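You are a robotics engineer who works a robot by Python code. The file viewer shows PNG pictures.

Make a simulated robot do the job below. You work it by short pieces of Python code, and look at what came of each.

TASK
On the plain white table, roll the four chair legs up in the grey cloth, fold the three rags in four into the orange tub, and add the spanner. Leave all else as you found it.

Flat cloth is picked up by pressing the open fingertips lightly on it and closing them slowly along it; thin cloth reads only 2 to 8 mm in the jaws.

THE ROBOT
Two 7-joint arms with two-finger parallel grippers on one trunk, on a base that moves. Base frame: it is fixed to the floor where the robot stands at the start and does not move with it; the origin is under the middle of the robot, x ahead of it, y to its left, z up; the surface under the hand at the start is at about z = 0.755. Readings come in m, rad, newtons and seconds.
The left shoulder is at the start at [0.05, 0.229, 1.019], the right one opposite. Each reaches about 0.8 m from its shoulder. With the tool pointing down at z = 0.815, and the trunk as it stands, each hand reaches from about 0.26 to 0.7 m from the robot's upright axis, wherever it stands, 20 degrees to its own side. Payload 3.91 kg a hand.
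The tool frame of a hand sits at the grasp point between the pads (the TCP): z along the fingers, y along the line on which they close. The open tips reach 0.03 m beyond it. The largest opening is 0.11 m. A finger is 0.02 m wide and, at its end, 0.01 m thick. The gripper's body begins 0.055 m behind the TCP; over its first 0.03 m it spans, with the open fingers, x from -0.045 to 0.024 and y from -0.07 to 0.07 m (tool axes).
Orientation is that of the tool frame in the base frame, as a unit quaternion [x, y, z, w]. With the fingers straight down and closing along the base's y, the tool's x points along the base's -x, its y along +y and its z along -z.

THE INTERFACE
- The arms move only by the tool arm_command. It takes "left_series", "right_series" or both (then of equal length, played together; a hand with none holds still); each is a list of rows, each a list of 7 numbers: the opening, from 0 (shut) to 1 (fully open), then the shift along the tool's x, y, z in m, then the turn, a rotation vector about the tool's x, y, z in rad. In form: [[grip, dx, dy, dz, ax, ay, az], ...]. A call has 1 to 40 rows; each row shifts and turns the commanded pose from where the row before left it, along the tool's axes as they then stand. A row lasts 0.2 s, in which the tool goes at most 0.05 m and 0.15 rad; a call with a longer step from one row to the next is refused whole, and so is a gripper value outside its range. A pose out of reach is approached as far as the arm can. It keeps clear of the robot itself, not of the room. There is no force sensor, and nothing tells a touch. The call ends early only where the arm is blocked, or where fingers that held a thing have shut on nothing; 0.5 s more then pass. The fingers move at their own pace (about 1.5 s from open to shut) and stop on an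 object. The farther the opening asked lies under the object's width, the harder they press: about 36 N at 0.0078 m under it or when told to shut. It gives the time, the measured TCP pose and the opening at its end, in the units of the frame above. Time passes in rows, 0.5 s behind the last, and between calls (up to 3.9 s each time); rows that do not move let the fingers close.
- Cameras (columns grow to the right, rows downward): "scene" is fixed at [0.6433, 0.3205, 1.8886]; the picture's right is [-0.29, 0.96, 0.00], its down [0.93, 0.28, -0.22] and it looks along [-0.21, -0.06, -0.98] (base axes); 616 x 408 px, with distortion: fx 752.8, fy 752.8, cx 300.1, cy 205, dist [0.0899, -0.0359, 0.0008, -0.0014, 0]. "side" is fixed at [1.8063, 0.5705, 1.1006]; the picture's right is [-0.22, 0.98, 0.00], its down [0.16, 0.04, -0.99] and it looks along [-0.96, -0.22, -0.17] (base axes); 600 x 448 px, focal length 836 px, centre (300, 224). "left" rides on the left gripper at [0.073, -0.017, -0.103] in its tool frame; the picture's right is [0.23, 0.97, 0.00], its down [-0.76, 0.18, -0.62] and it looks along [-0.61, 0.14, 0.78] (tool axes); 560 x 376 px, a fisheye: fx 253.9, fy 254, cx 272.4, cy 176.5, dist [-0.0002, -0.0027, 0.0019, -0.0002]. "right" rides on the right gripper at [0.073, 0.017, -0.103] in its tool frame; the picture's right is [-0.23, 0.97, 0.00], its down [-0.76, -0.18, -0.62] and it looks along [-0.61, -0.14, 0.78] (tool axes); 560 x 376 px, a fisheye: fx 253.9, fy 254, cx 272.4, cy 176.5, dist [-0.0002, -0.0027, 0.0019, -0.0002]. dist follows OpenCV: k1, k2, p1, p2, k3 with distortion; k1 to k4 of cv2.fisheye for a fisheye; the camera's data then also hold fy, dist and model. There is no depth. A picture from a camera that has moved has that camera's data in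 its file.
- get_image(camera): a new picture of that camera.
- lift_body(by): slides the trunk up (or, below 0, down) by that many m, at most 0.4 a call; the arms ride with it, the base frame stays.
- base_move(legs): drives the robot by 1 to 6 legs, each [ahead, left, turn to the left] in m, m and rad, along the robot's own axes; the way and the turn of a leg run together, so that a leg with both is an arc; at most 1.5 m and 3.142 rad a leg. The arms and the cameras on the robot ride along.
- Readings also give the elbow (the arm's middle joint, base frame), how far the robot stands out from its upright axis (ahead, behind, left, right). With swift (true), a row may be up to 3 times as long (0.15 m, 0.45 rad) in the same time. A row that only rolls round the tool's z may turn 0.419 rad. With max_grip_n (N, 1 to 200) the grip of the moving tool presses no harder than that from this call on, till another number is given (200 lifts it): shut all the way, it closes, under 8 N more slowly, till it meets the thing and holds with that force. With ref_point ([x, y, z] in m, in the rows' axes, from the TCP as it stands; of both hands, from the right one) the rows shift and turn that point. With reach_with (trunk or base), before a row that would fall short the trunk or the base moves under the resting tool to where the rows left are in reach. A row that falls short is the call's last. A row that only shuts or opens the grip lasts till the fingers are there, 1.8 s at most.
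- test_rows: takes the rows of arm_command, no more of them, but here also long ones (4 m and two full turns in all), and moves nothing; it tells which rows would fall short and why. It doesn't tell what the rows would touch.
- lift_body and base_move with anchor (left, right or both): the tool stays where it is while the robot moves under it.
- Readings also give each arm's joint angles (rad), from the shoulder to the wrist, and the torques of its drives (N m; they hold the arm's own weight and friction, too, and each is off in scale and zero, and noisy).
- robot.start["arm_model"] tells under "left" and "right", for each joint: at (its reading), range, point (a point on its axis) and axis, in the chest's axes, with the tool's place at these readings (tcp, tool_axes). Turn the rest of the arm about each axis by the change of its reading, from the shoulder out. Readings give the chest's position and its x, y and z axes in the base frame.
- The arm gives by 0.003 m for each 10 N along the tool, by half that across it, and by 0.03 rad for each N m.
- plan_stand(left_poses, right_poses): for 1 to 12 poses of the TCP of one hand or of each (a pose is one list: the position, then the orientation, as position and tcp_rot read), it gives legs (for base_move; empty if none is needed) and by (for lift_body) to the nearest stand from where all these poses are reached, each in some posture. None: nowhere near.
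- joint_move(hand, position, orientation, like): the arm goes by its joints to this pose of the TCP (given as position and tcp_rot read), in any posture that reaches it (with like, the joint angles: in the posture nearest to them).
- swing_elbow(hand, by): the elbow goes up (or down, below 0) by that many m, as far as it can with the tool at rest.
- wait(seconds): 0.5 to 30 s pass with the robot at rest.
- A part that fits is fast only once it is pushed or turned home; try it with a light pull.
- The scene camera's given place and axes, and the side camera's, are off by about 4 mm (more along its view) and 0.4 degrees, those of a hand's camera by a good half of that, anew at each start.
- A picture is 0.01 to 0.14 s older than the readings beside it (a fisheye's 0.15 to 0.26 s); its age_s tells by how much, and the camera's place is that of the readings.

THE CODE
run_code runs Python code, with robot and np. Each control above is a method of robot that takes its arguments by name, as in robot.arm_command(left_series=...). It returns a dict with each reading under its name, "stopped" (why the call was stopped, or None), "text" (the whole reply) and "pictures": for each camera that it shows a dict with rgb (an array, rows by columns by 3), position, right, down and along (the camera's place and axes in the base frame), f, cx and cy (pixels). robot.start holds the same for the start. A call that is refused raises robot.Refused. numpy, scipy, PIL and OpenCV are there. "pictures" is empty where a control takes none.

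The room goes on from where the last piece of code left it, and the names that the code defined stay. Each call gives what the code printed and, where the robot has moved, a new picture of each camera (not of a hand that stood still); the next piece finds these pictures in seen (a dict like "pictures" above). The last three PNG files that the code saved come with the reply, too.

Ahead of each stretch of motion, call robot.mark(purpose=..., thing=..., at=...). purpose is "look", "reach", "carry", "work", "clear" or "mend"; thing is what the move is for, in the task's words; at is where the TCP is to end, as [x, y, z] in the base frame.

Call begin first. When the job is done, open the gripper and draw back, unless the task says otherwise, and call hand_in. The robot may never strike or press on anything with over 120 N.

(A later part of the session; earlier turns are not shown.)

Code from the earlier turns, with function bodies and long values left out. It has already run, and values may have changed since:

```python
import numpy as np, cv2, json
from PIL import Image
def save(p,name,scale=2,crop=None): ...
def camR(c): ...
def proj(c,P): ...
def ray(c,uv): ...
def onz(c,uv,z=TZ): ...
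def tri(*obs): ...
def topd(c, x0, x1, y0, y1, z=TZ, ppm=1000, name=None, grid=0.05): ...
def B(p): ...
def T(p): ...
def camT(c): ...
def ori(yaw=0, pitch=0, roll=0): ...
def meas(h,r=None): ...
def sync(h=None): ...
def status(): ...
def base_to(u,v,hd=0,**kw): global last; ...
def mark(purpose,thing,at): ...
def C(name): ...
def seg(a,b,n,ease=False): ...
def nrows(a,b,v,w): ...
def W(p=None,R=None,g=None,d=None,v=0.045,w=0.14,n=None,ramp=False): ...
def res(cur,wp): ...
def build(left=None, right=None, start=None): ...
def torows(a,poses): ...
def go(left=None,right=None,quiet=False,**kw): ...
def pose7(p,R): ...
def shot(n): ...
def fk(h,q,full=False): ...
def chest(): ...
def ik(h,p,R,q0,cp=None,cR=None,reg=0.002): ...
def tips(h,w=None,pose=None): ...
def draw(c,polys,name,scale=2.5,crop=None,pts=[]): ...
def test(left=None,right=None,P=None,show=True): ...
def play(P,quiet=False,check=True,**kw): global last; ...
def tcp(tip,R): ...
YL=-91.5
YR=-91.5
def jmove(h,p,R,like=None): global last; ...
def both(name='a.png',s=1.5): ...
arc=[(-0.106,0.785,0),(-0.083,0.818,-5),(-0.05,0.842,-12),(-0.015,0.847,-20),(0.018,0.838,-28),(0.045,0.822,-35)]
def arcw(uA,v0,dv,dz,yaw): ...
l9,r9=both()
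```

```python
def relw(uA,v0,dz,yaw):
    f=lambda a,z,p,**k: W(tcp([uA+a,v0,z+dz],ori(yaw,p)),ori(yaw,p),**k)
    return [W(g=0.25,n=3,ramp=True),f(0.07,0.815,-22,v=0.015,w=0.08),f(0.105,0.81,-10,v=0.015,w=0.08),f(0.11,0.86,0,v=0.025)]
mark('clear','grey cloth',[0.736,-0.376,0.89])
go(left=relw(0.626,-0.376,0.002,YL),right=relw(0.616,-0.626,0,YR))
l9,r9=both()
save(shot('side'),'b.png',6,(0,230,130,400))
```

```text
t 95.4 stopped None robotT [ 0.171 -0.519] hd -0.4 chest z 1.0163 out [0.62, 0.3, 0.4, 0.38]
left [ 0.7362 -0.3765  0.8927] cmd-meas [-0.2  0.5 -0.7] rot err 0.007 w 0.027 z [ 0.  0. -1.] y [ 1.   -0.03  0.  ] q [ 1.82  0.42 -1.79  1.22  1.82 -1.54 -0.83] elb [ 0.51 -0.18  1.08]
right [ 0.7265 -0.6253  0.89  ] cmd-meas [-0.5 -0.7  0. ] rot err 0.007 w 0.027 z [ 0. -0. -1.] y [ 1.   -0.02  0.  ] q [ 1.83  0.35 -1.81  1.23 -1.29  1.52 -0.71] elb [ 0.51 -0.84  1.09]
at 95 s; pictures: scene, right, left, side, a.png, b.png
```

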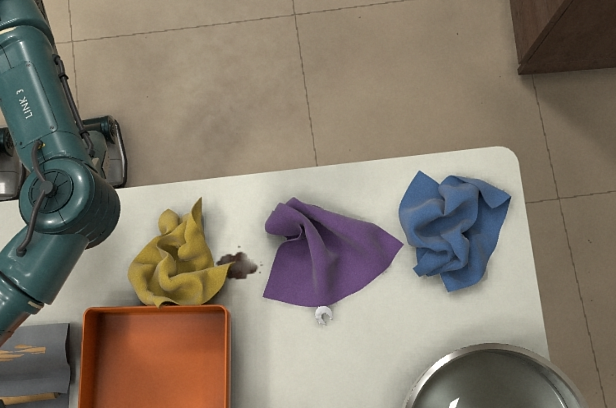

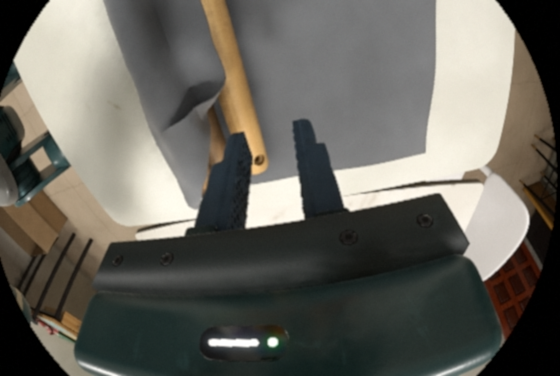

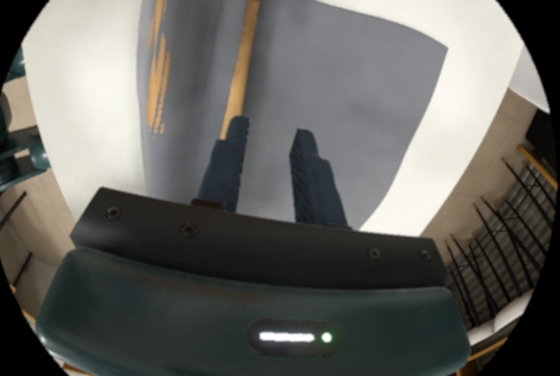

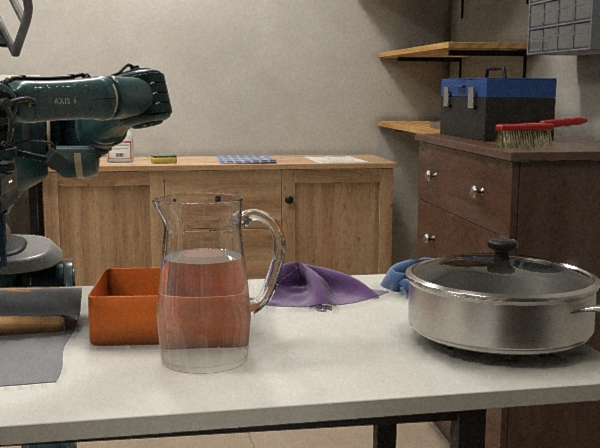

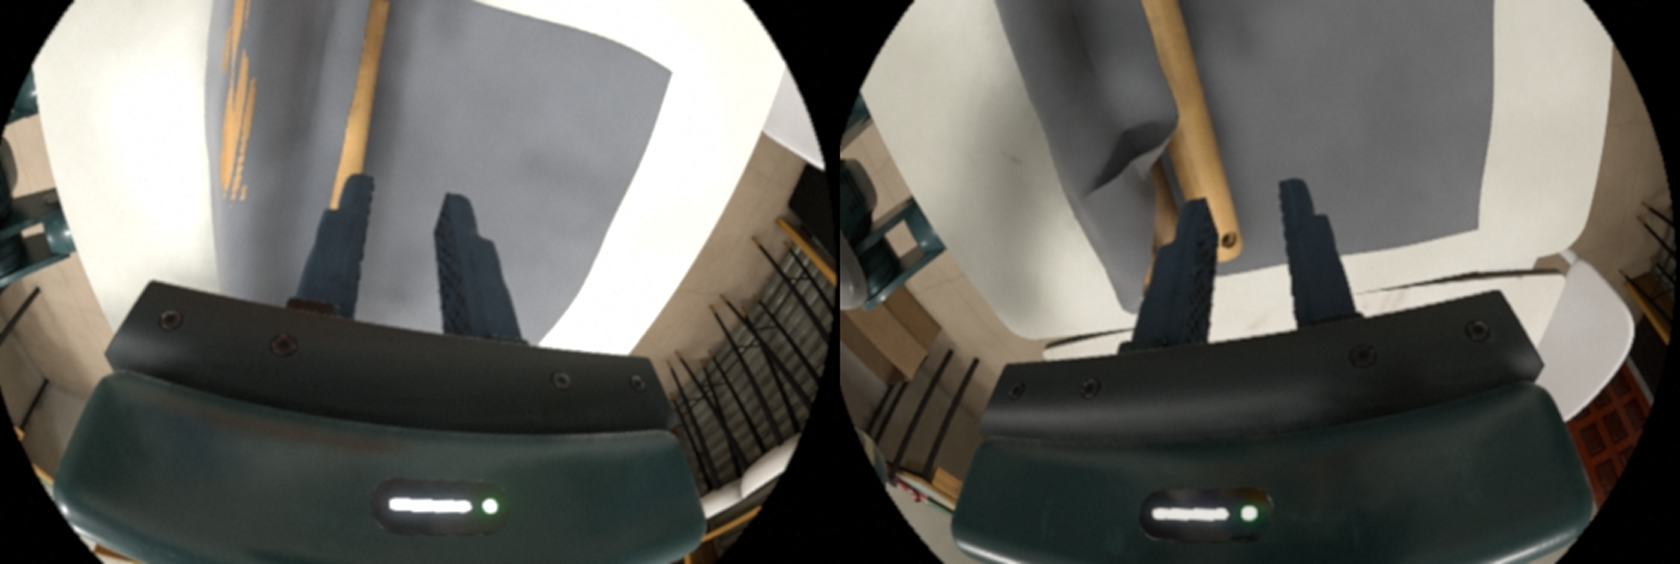

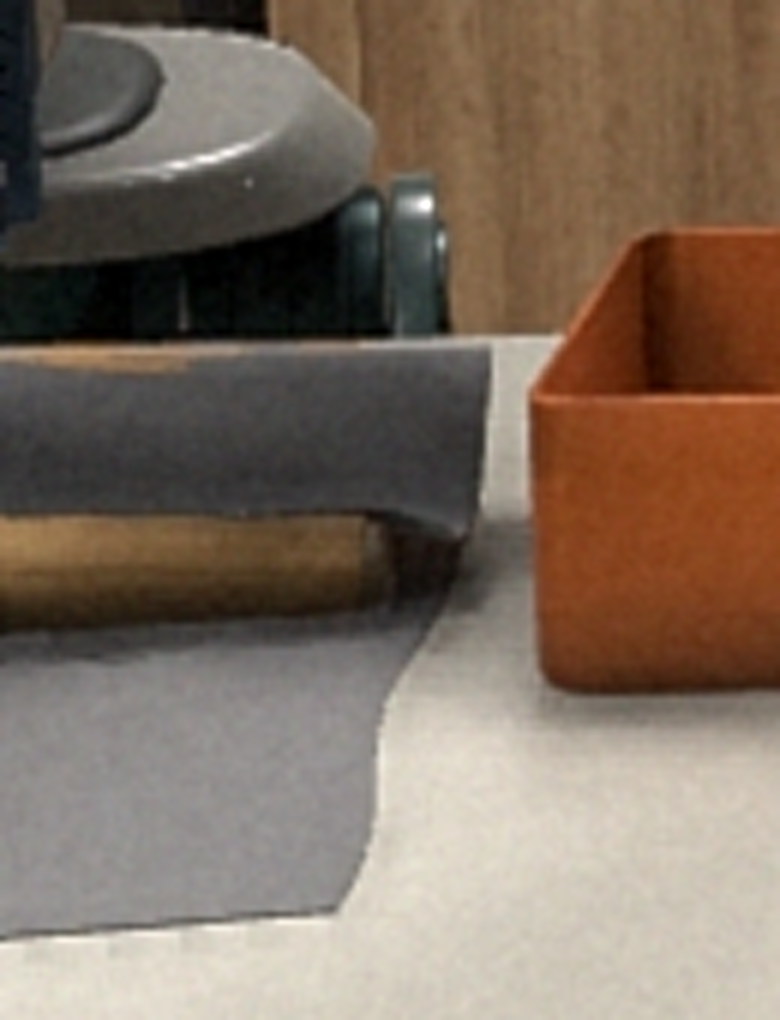

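```python
save(r9,'a.png',5,(90,0,330,250))
topd(r9,0.52,0.95,-0.85,-0.52,z=0.79,ppm=2500,name='b.png',grid=0.02)
topd(l9,0.52,0.98,-0.6,-0.25,z=0.755,ppm=2200,name='c.png',grid=0.02)
```

```text
at 95 s; pictures: a.png, b.png, c.png
```

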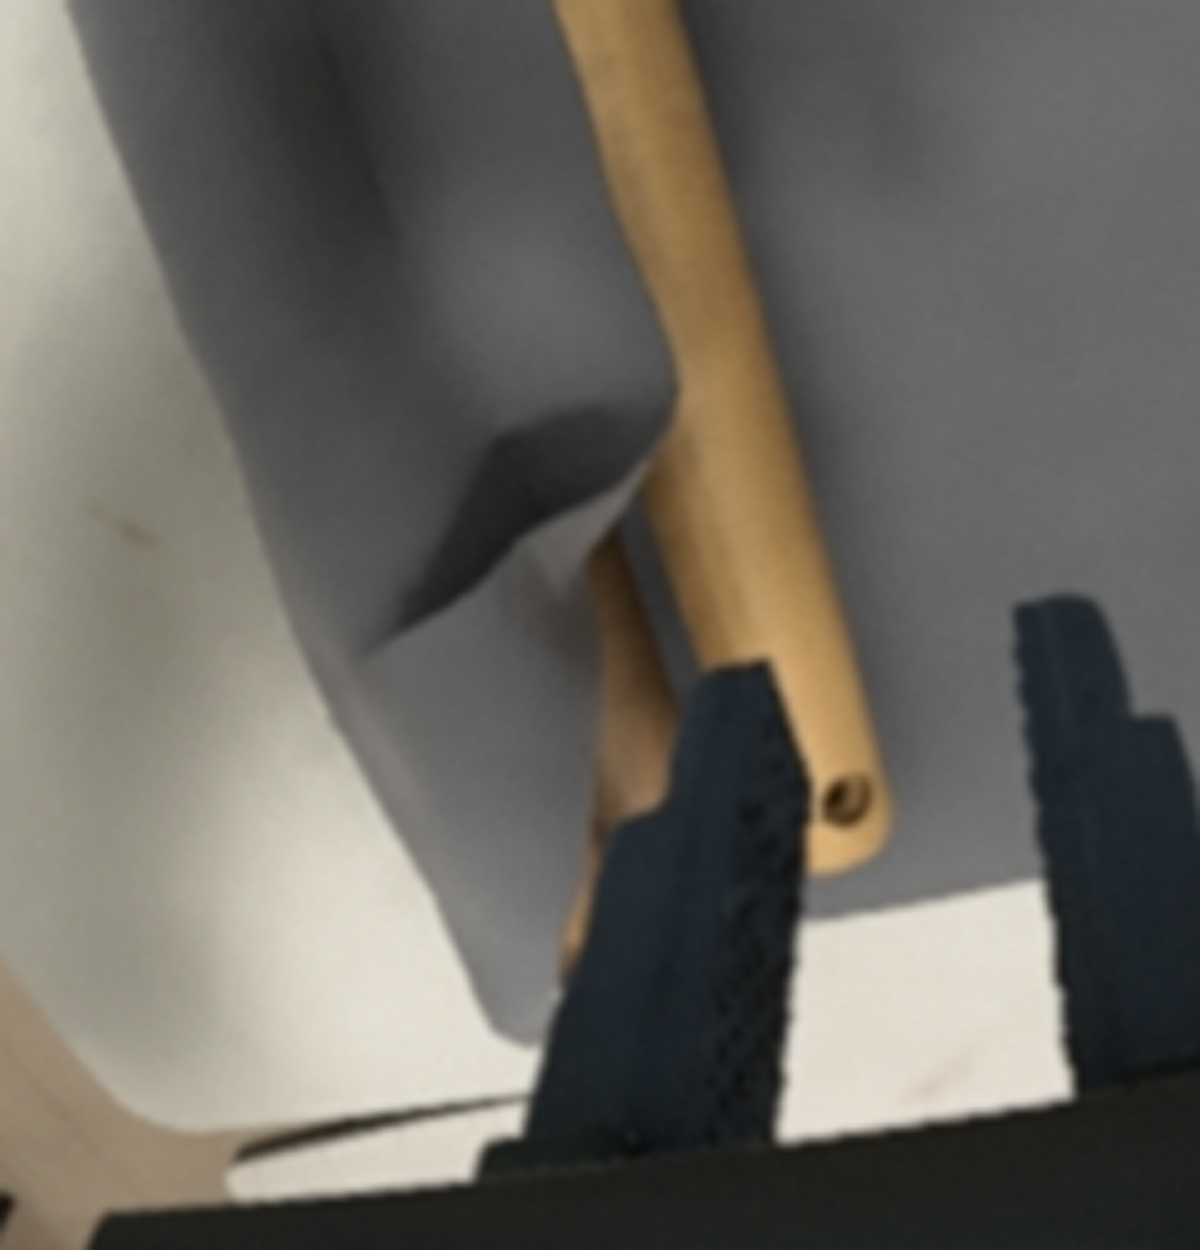

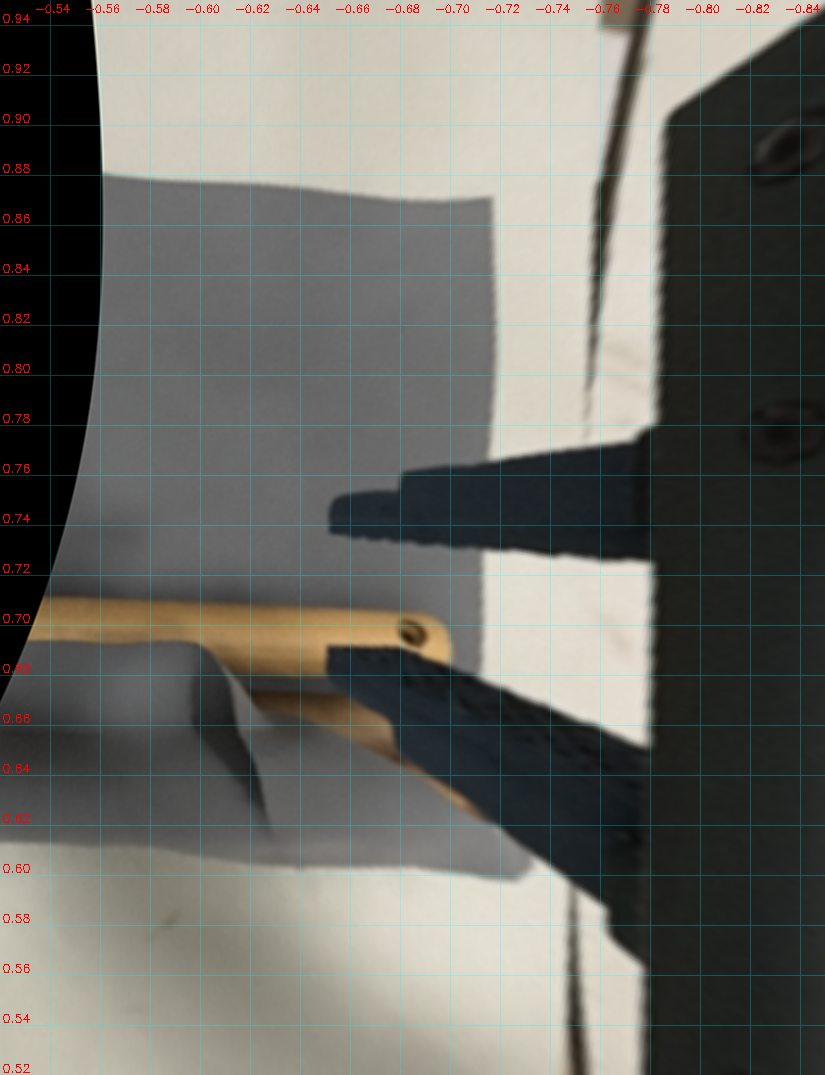

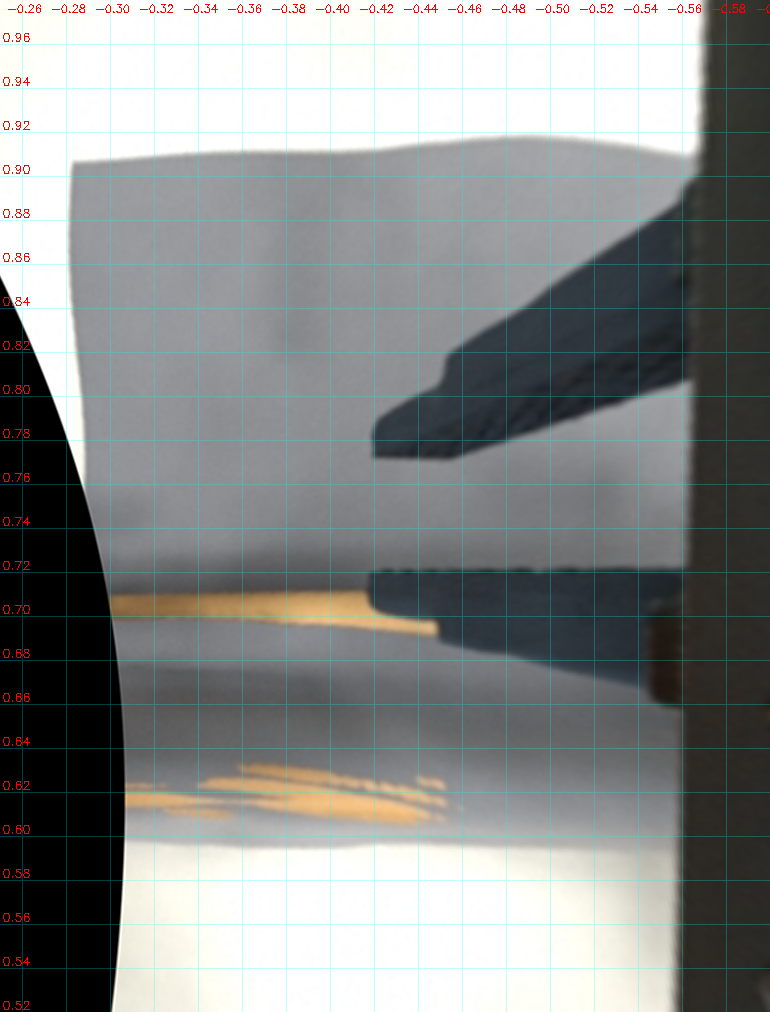

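```python
def TP(tip,yaw,pitch=0,roll=0,**k):
    R=ori(yaw,pitch,roll); return W(tcp(tip,R),R,**k)
mark('mend','grey cloth',[0.68,-0.575,0.83])
go(right=[TP([0.675,-0.575,0.83],YR,-12,g=0.0,v=0.025,w=0.08),TP([0.668,-0.572,0.802],YR,-20,v=0.012,w=0.08)],
   left=[W([0.76,-0.36,0.892],n=6)])
r10=shot('right'); save(r10,'a.png',4,(120,0,420,250))
```

```text
t 97.1 stopped None robotT [ 0.172 -0.519] hd -0.4 chest z 1.0163 out [0.64, 0.3, 0.39, 0.33]
left [ 0.7598 -0.36    0.8928] cmd-meas [ 0.2 -0.  -0.8] rot err 0.006 w 0.027 z [ 0.  0. -1.] y [ 1.   -0.03  0.  ] q [ 1.8   0.39 -1.78  1.08  1.81 -1.57 -0.94] elb [ 0.51 -0.19  1.08]
right [ 0.6776 -0.5713  0.8303] cmd-meas [ 0.7 -0.7 -0.1] rot err 0.001 w 0.0 z [-0.34 -0.   -0.94] y [ 0.94 -0.03 -0.34] q [ 1.67  0.17 -1.79  1.04 -1.12  1.68 -0.7 ] elb [ 0.53 -0.78  1.04]
at 97 s; pictures: scene, right, left, side, a.png
```

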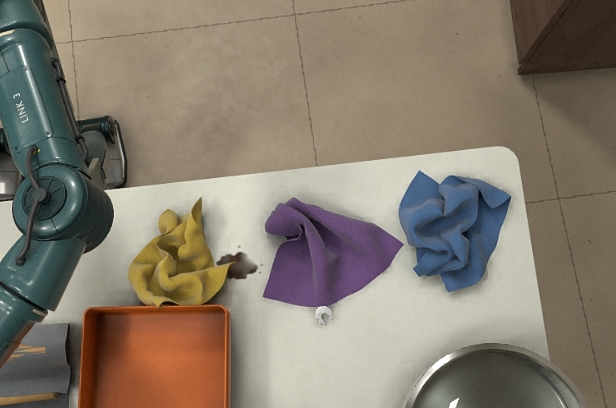

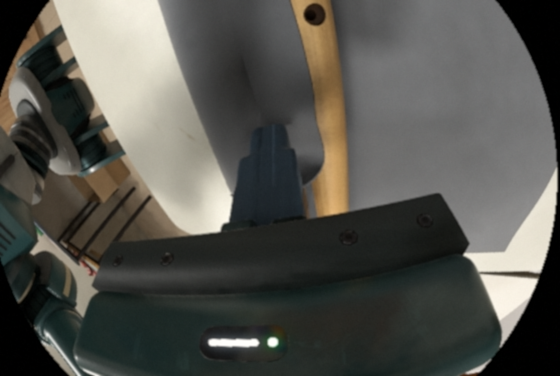

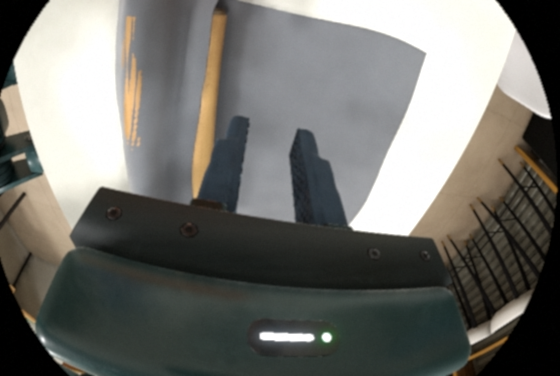

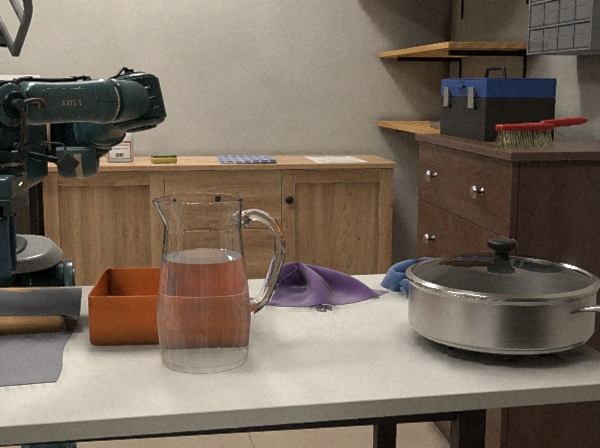

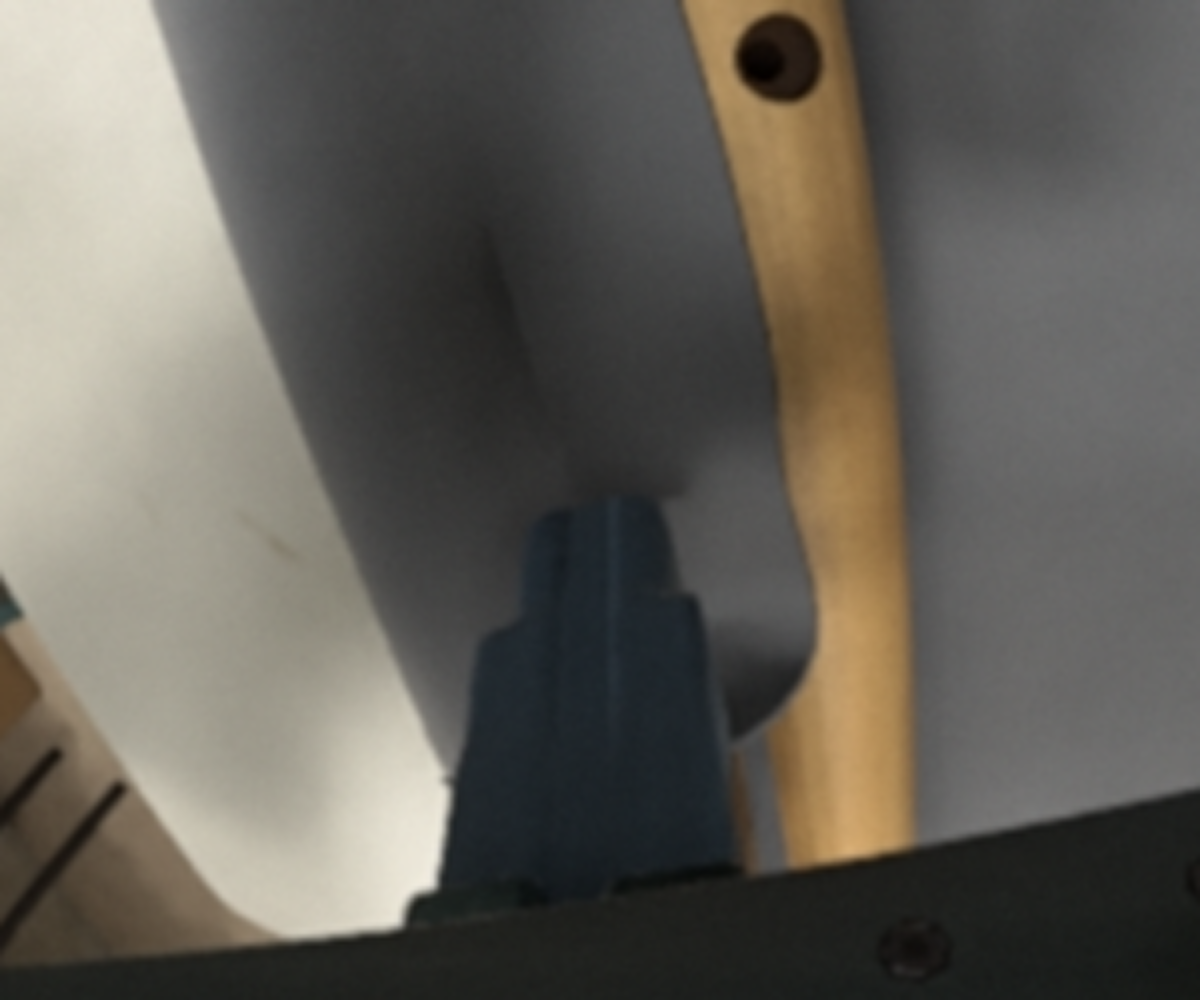

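```python
mark('mend','grey cloth',[0.705,-0.73,0.82])
go(right=[TP([0.667,-0.625,0.799],YR,-20,v=0.016),TP([0.679,-0.675,0.793],YR,-18,v=0.016),TP([0.698,-0.725,0.790],YR,-14,v=0.016),TP([0.72,-0.725,0.81],YR,-8,v=0.02),TP([0.75,-0.66,0.86],YR,0,v=0.03)])
r10=shot('right'); save(r10,'a.png',4,(80,0,380,250))
```

```text
t 100.9 stopped None robotT [ 0.172 -0.519] hd -0.4 chest z 1.0155 out [0.64, 0.3, 0.39, 0.39]
left [ 0.7598 -0.36    0.8925] cmd-meas [ 0.2 -0.  -0.5] rot err 0.006 w 0.027 z [ 0.  0. -1.] y [ 1.   -0.03  0.  ] q [ 1.8   0.39 -1.78  1.08  1.81 -1.57 -0.94] elb [ 0.51 -0.19  1.08]
right [ 0.7508 -0.659   0.8901] cmd-meas [-0.8 -1.  -0.1] rot err 0.002 w 0.0 z [ 0. -0. -1.] y [ 1.   -0.02  0.  ] q [ 1.81  0.36 -1.79  1.11 -1.31  1.55 -0.83] elb [ 0.51 -0.84  1.08]
at 101 s; pictures: scene, right, side, a.png
```

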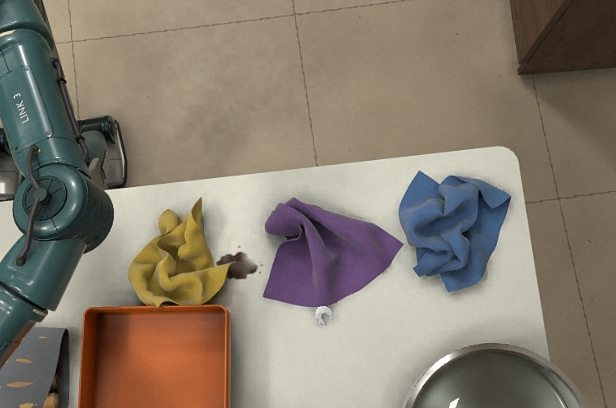

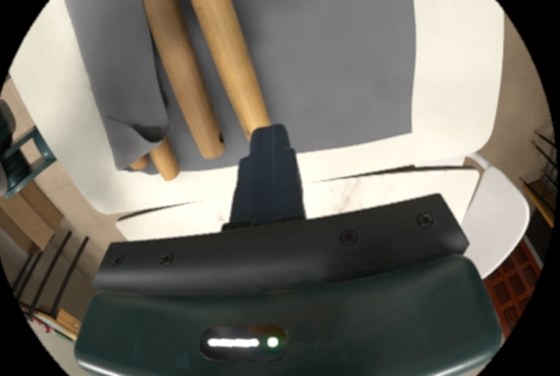

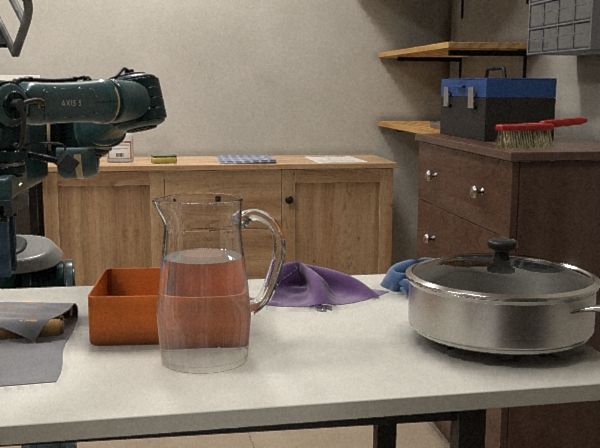

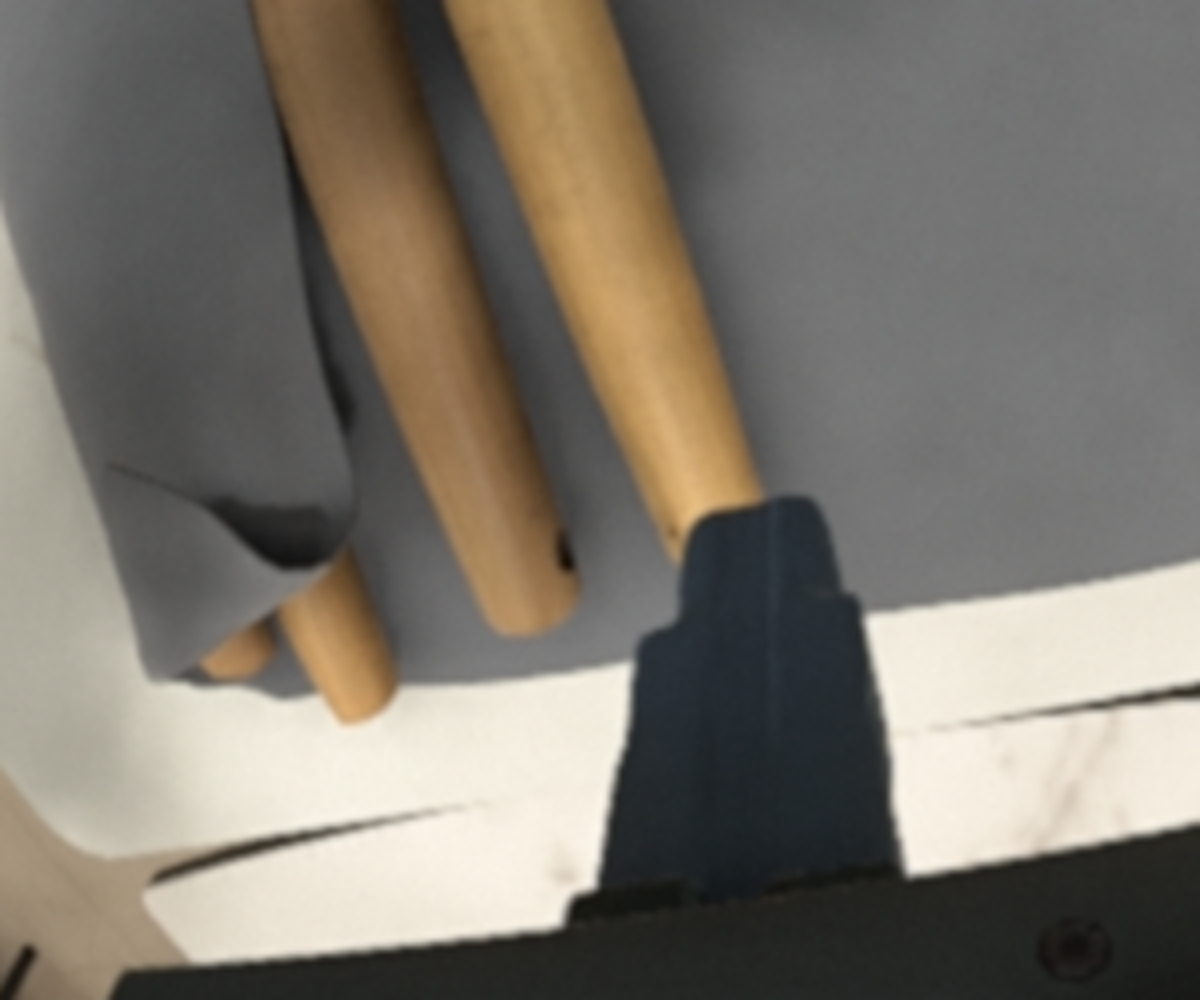

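```python
l10=shot('left'); sc=shot('scene')
a=topd(l10,0.54,0.95,-0.56,-0.24,z=0.77,ppm=2400,grid=0.02); b=topd(r10,0.54,0.95,-0.80,-0.54,z=0.77,ppm=2400,grid=0.02)
Image.fromarray(np.hstack([a,b])).save('a.png')
save(sc,'b.png',8,(0,300,110,408)); save(shot('side'),'c.png',7,(0,270,130,400))
```

```text
at 101 s; pictures: a.png, b.png, c.png
```

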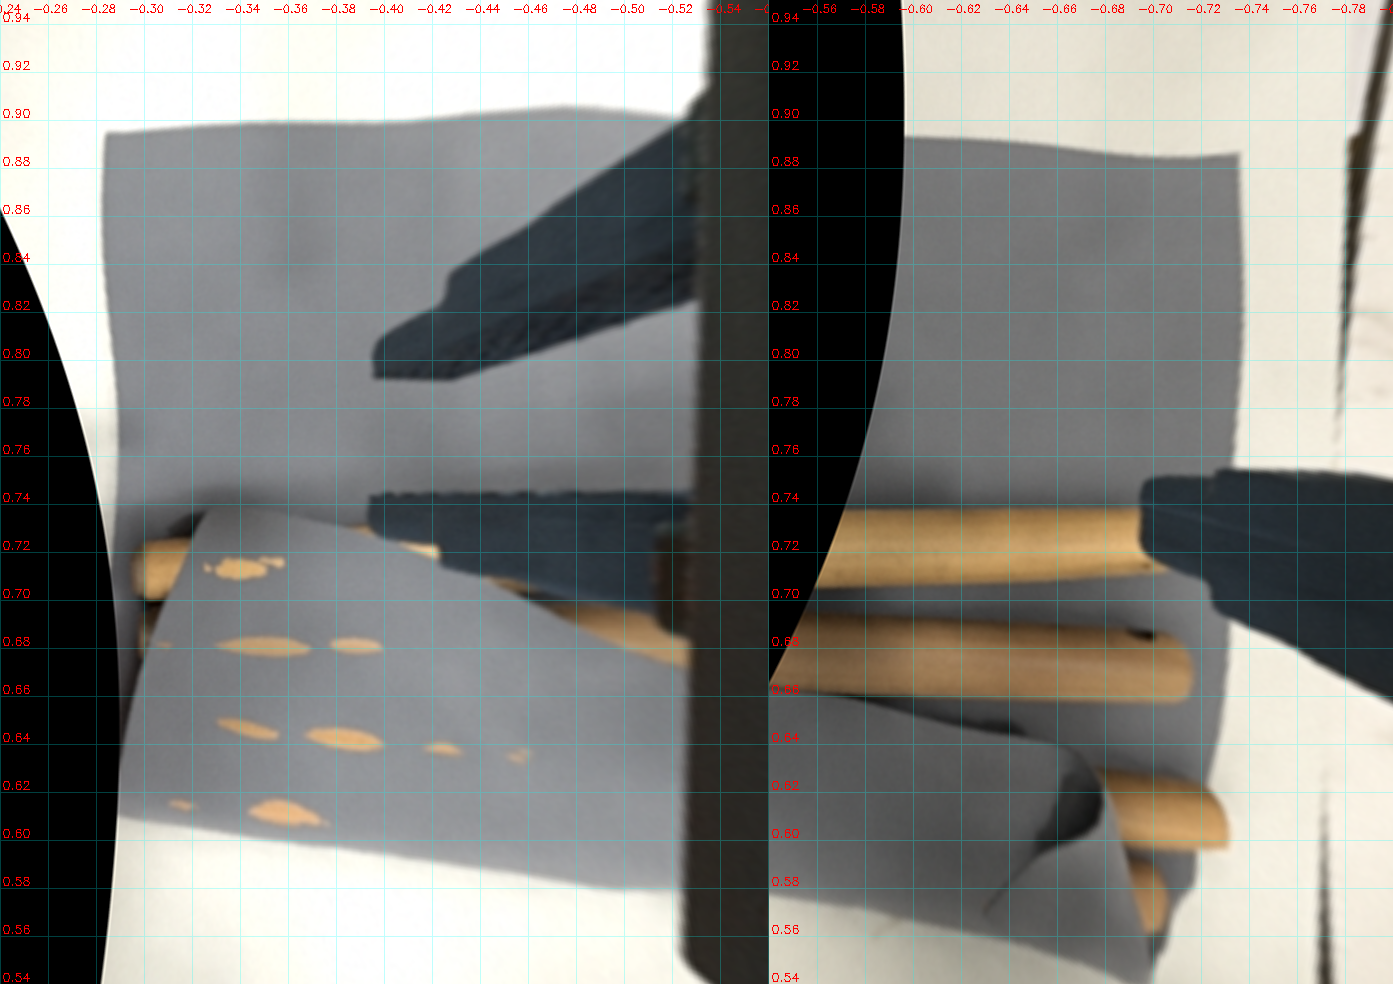

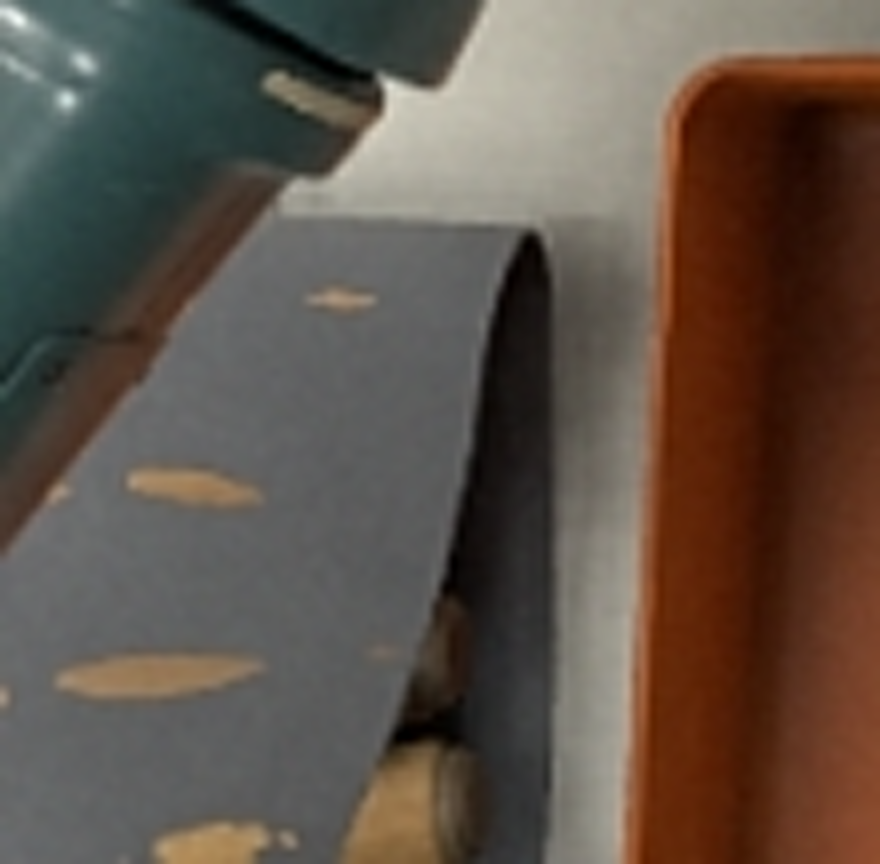

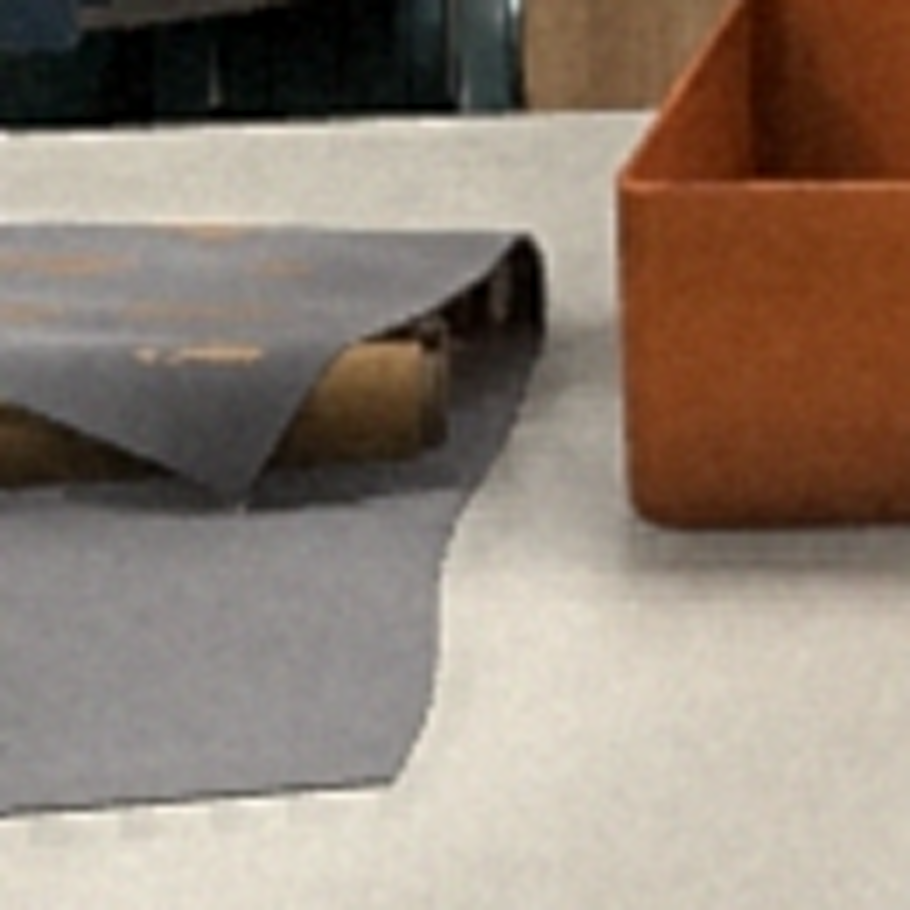

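```python
mark('mend','chair leg',[0.609,-0.76,0.793])
go(right=[TP([0.66,-0.70,0.85],YR,v=0.035),TP([0.625,-0.735,0.835],YR-3,v=0.03)],quiet=True)
r11=shot('right'); save(r11,'a.png',4,(130,0,430,250))
topd(r11,0.50,0.76,-0.80,-0.60,z=0.77,ppm=4000,name='b.png',grid=0.02)
```

```text
at 102 s; pictures: scene, right, side, a.png, b.png
```

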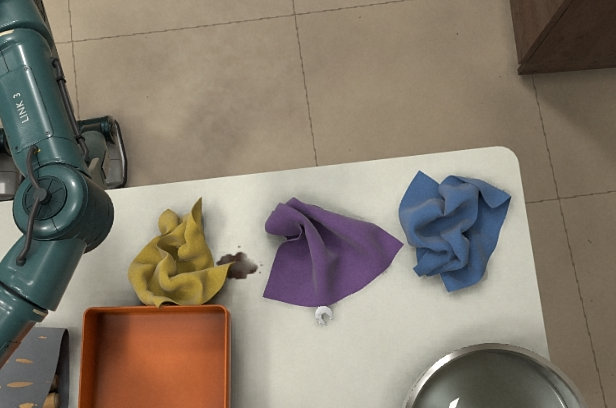

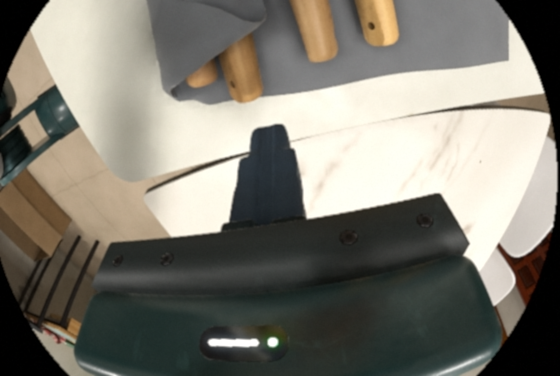

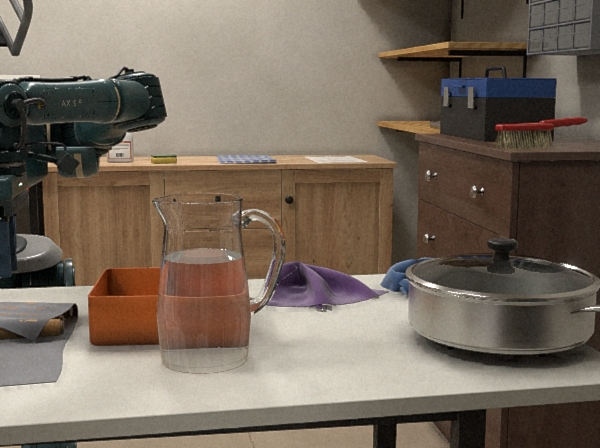

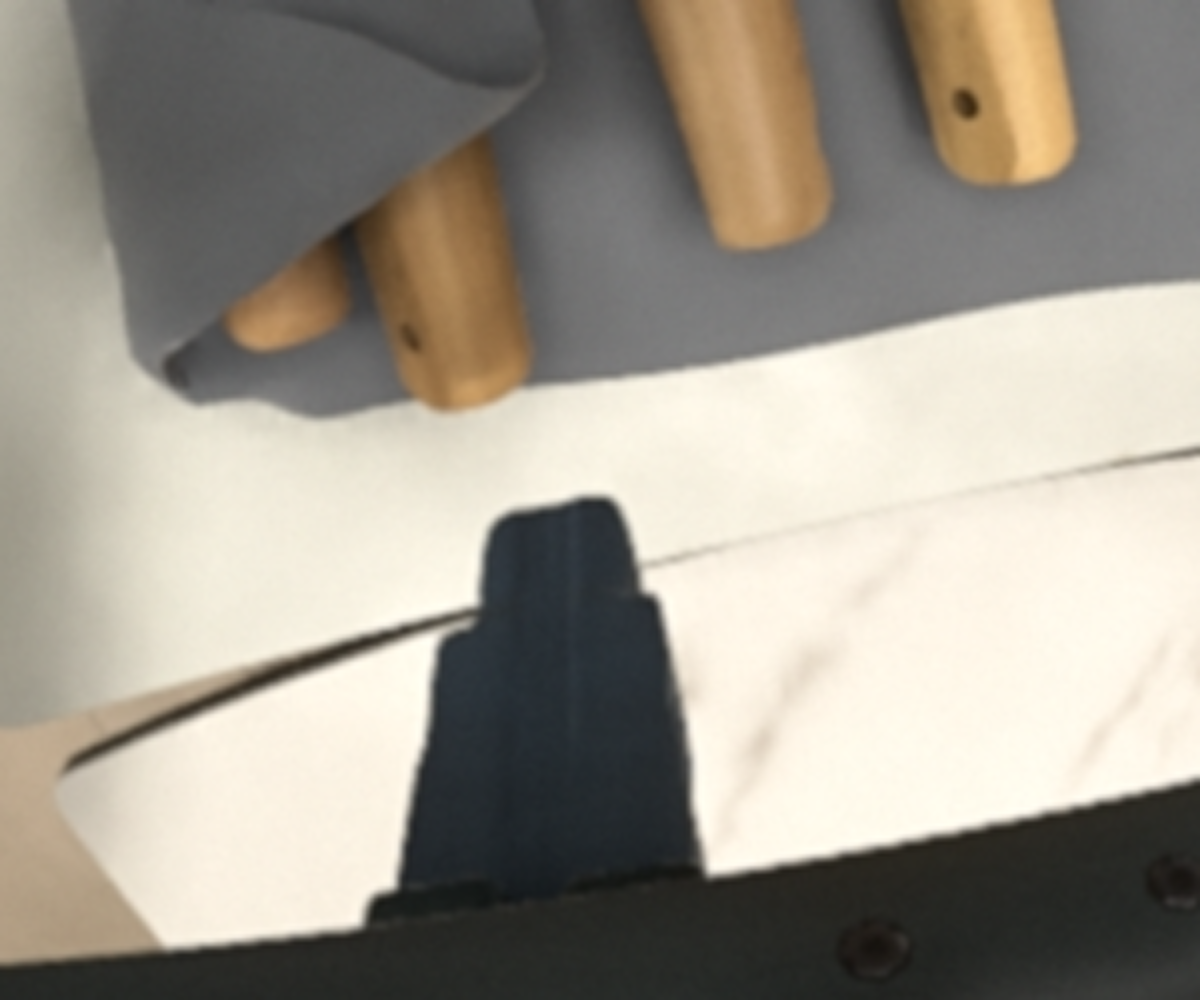

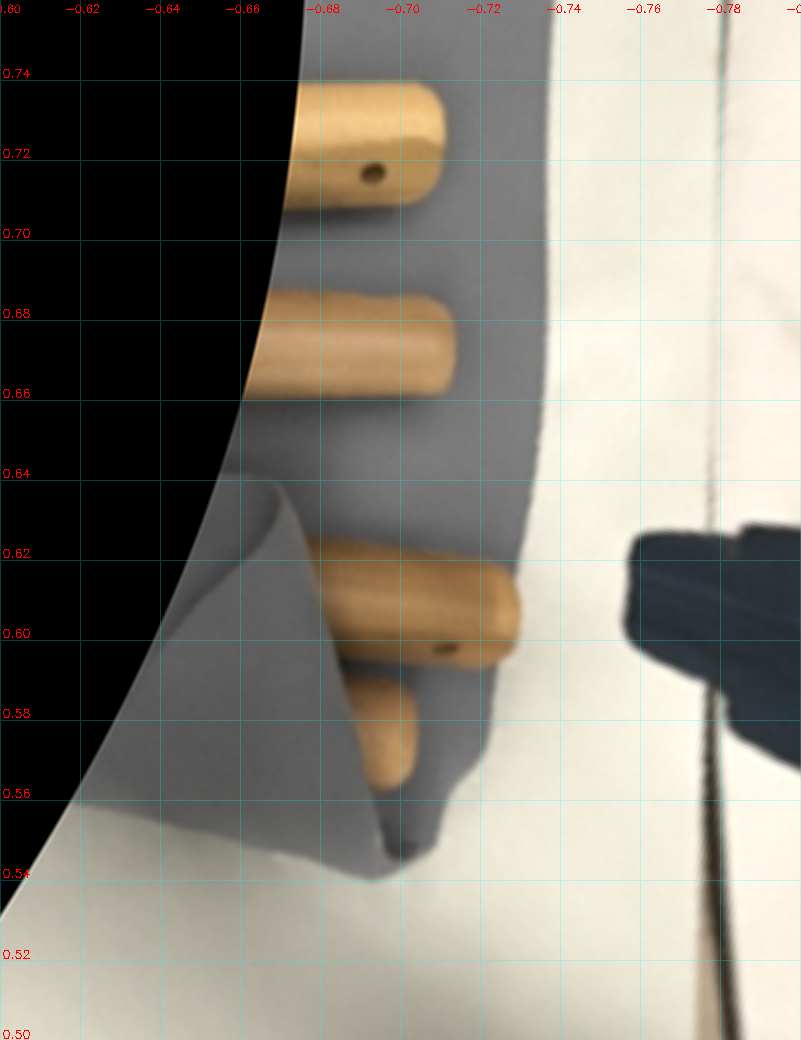

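```python
go(right=[TP([0.607,-0.752,0.79],YR-5,v=0.025),TP([0.607,-0.75,0.764],YR-5,v=0.013),TP([0.610,-0.720,0.764],YR-5,v=0.008),TP([0.609,-0.728,0.772],YR-5),TP([0.608,-0.725,0.815],YR-5,v=0.022)],quiet=True)
mark('mend','grey cloth',[0.60,-0.60,0.82])
go(right=[TP([0.603,-0.62,0.822],YR,v=0.035),TP([0.60,-0.595,0.805],YR,v=0.02)])
r12=shot('right'); save(r12,'a.png',4,(130,0,430,250))
topd(r12,0.50,0.76,-0.76,-0.54,z=0.785,ppm=4000,name='b.png',grid=0.02)
```

```text
t 106.9 stopped None robotT [ 0.172 -0.519] hd -0.4 chest z 1.0171 out [0.64, 0.3, 0.4, 0.42]
left [ 0.7598 -0.36    0.8926] cmd-meas [ 0.2 -0.  -0.6] rot err 0.006 w 0.027 z [ 0.  0. -1.] y [ 1.   -0.03  0.  ] q [ 1.8   0.39 -1.78  1.08  1.81 -1.56 -0.94] elb [ 0.51 -0.19  1.08]
right [ 0.6005 -0.5941  0.8348] cmd-meas [-0.5 -0.9  0.2] rot err 0.004 w 0.0 z [ 0.  0. -1.] y [ 1.   -0.03  0.  ] q [ 1.8   0.48 -1.83  1.81 -1.4   1.38 -0.25] elb [ 0.5  -0.87  1.08]
at 107 s; pictures: scene, right, side, a.png, b.png
```

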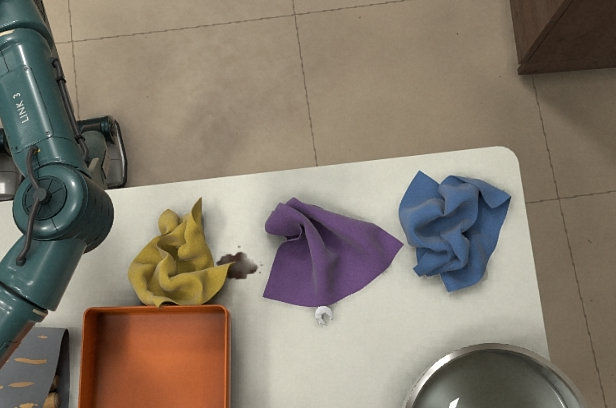

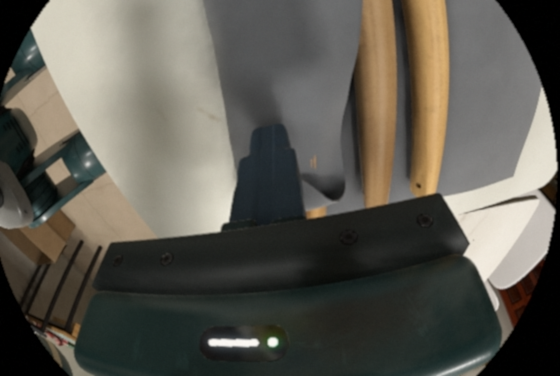

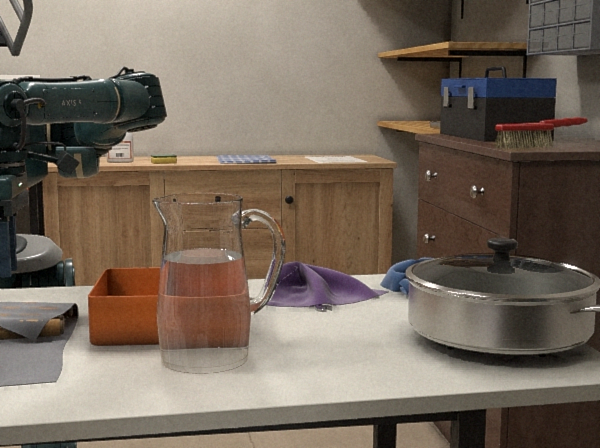

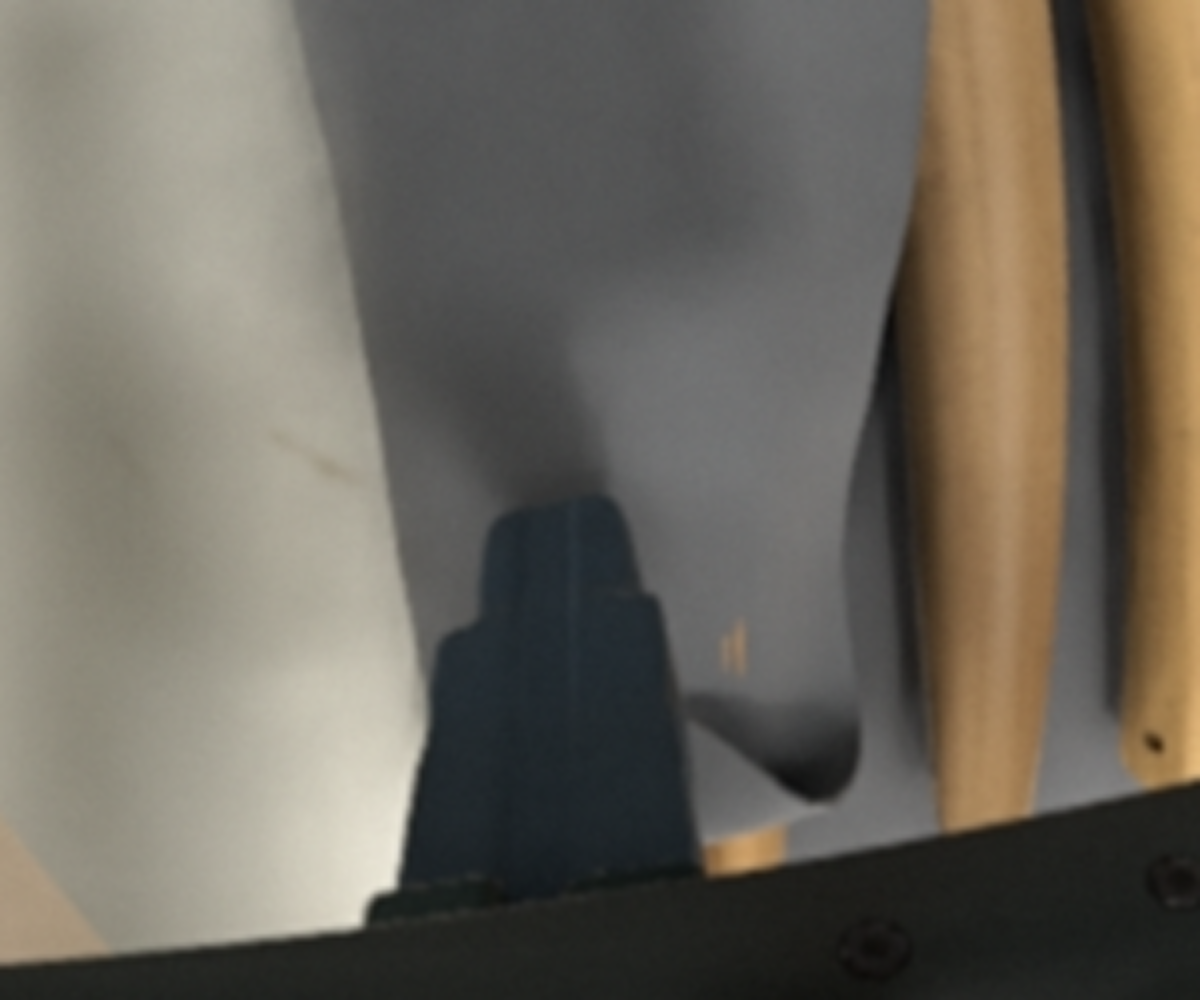

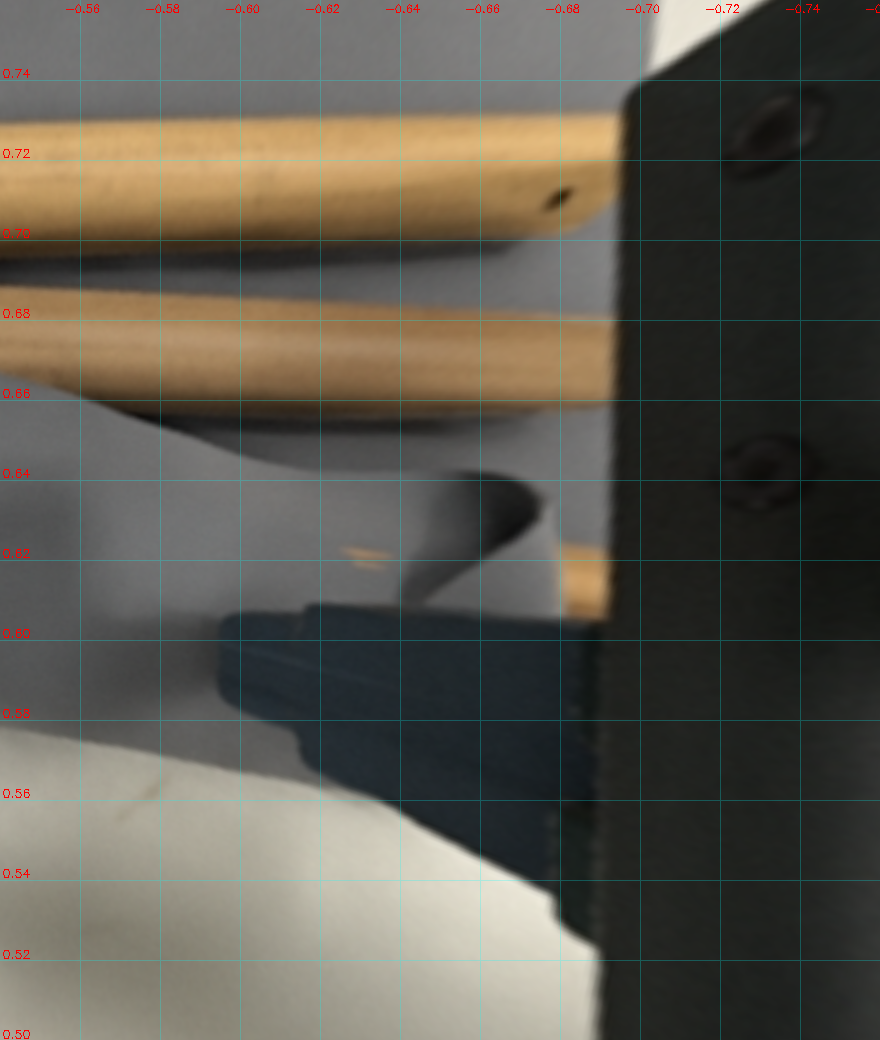

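```python
mark('mend','grey cloth',[0.615,-0.745,0.8165])
go(right=[TP([0.618,-0.62,0.7875],YR,v=0.012),TP([0.616,-0.665,0.786],YR,v=0.012),TP([0.612,-0.745,0.786],YR,v=0.016),TP([0.62,-0.745,0.81],YR,v=0.02),TP([0.635,-0.68,0.85],YR,v=0.03,g=0.35)])
r12=shot('right'); save(r12,'a.png',4,(130,0,430,250))
topd(r12,0.50,0.76,-0.80,-0.58,z=0.78,ppm=4000,name='b.png',grid=0.02)
```

```text
t 111.0 stopped None robotT [ 0.172 -0.519] hd -0.4 chest z 1.0165 out [0.64, 0.3, 0.39, 0.47]
left [ 0.7598 -0.3602  0.8927] cmd-meas [ 0.2  0.2 -0.7] rot err 0.006 w 0.027 z [ 0.  0. -1.] y [ 1.   -0.03  0.  ] q [ 1.8   0.39 -1.78  1.08  1.81 -1.56 -0.94] elb [ 0.51 -0.19  1.08]
right [ 0.635  -0.6793  0.8803] cmd-meas [ 0.  -0.7 -0.3] rot err 0.004 w 0.038 z [ 0.  0. -1.] y [ 1.   -0.03  0.  ] q [ 1.89  0.67 -1.82  1.75 -1.33  1.48 -0.51] elb [ 0.46 -0.93  1.09]
at 111 s; pictures: scene, right, side, a.png, b.png
```

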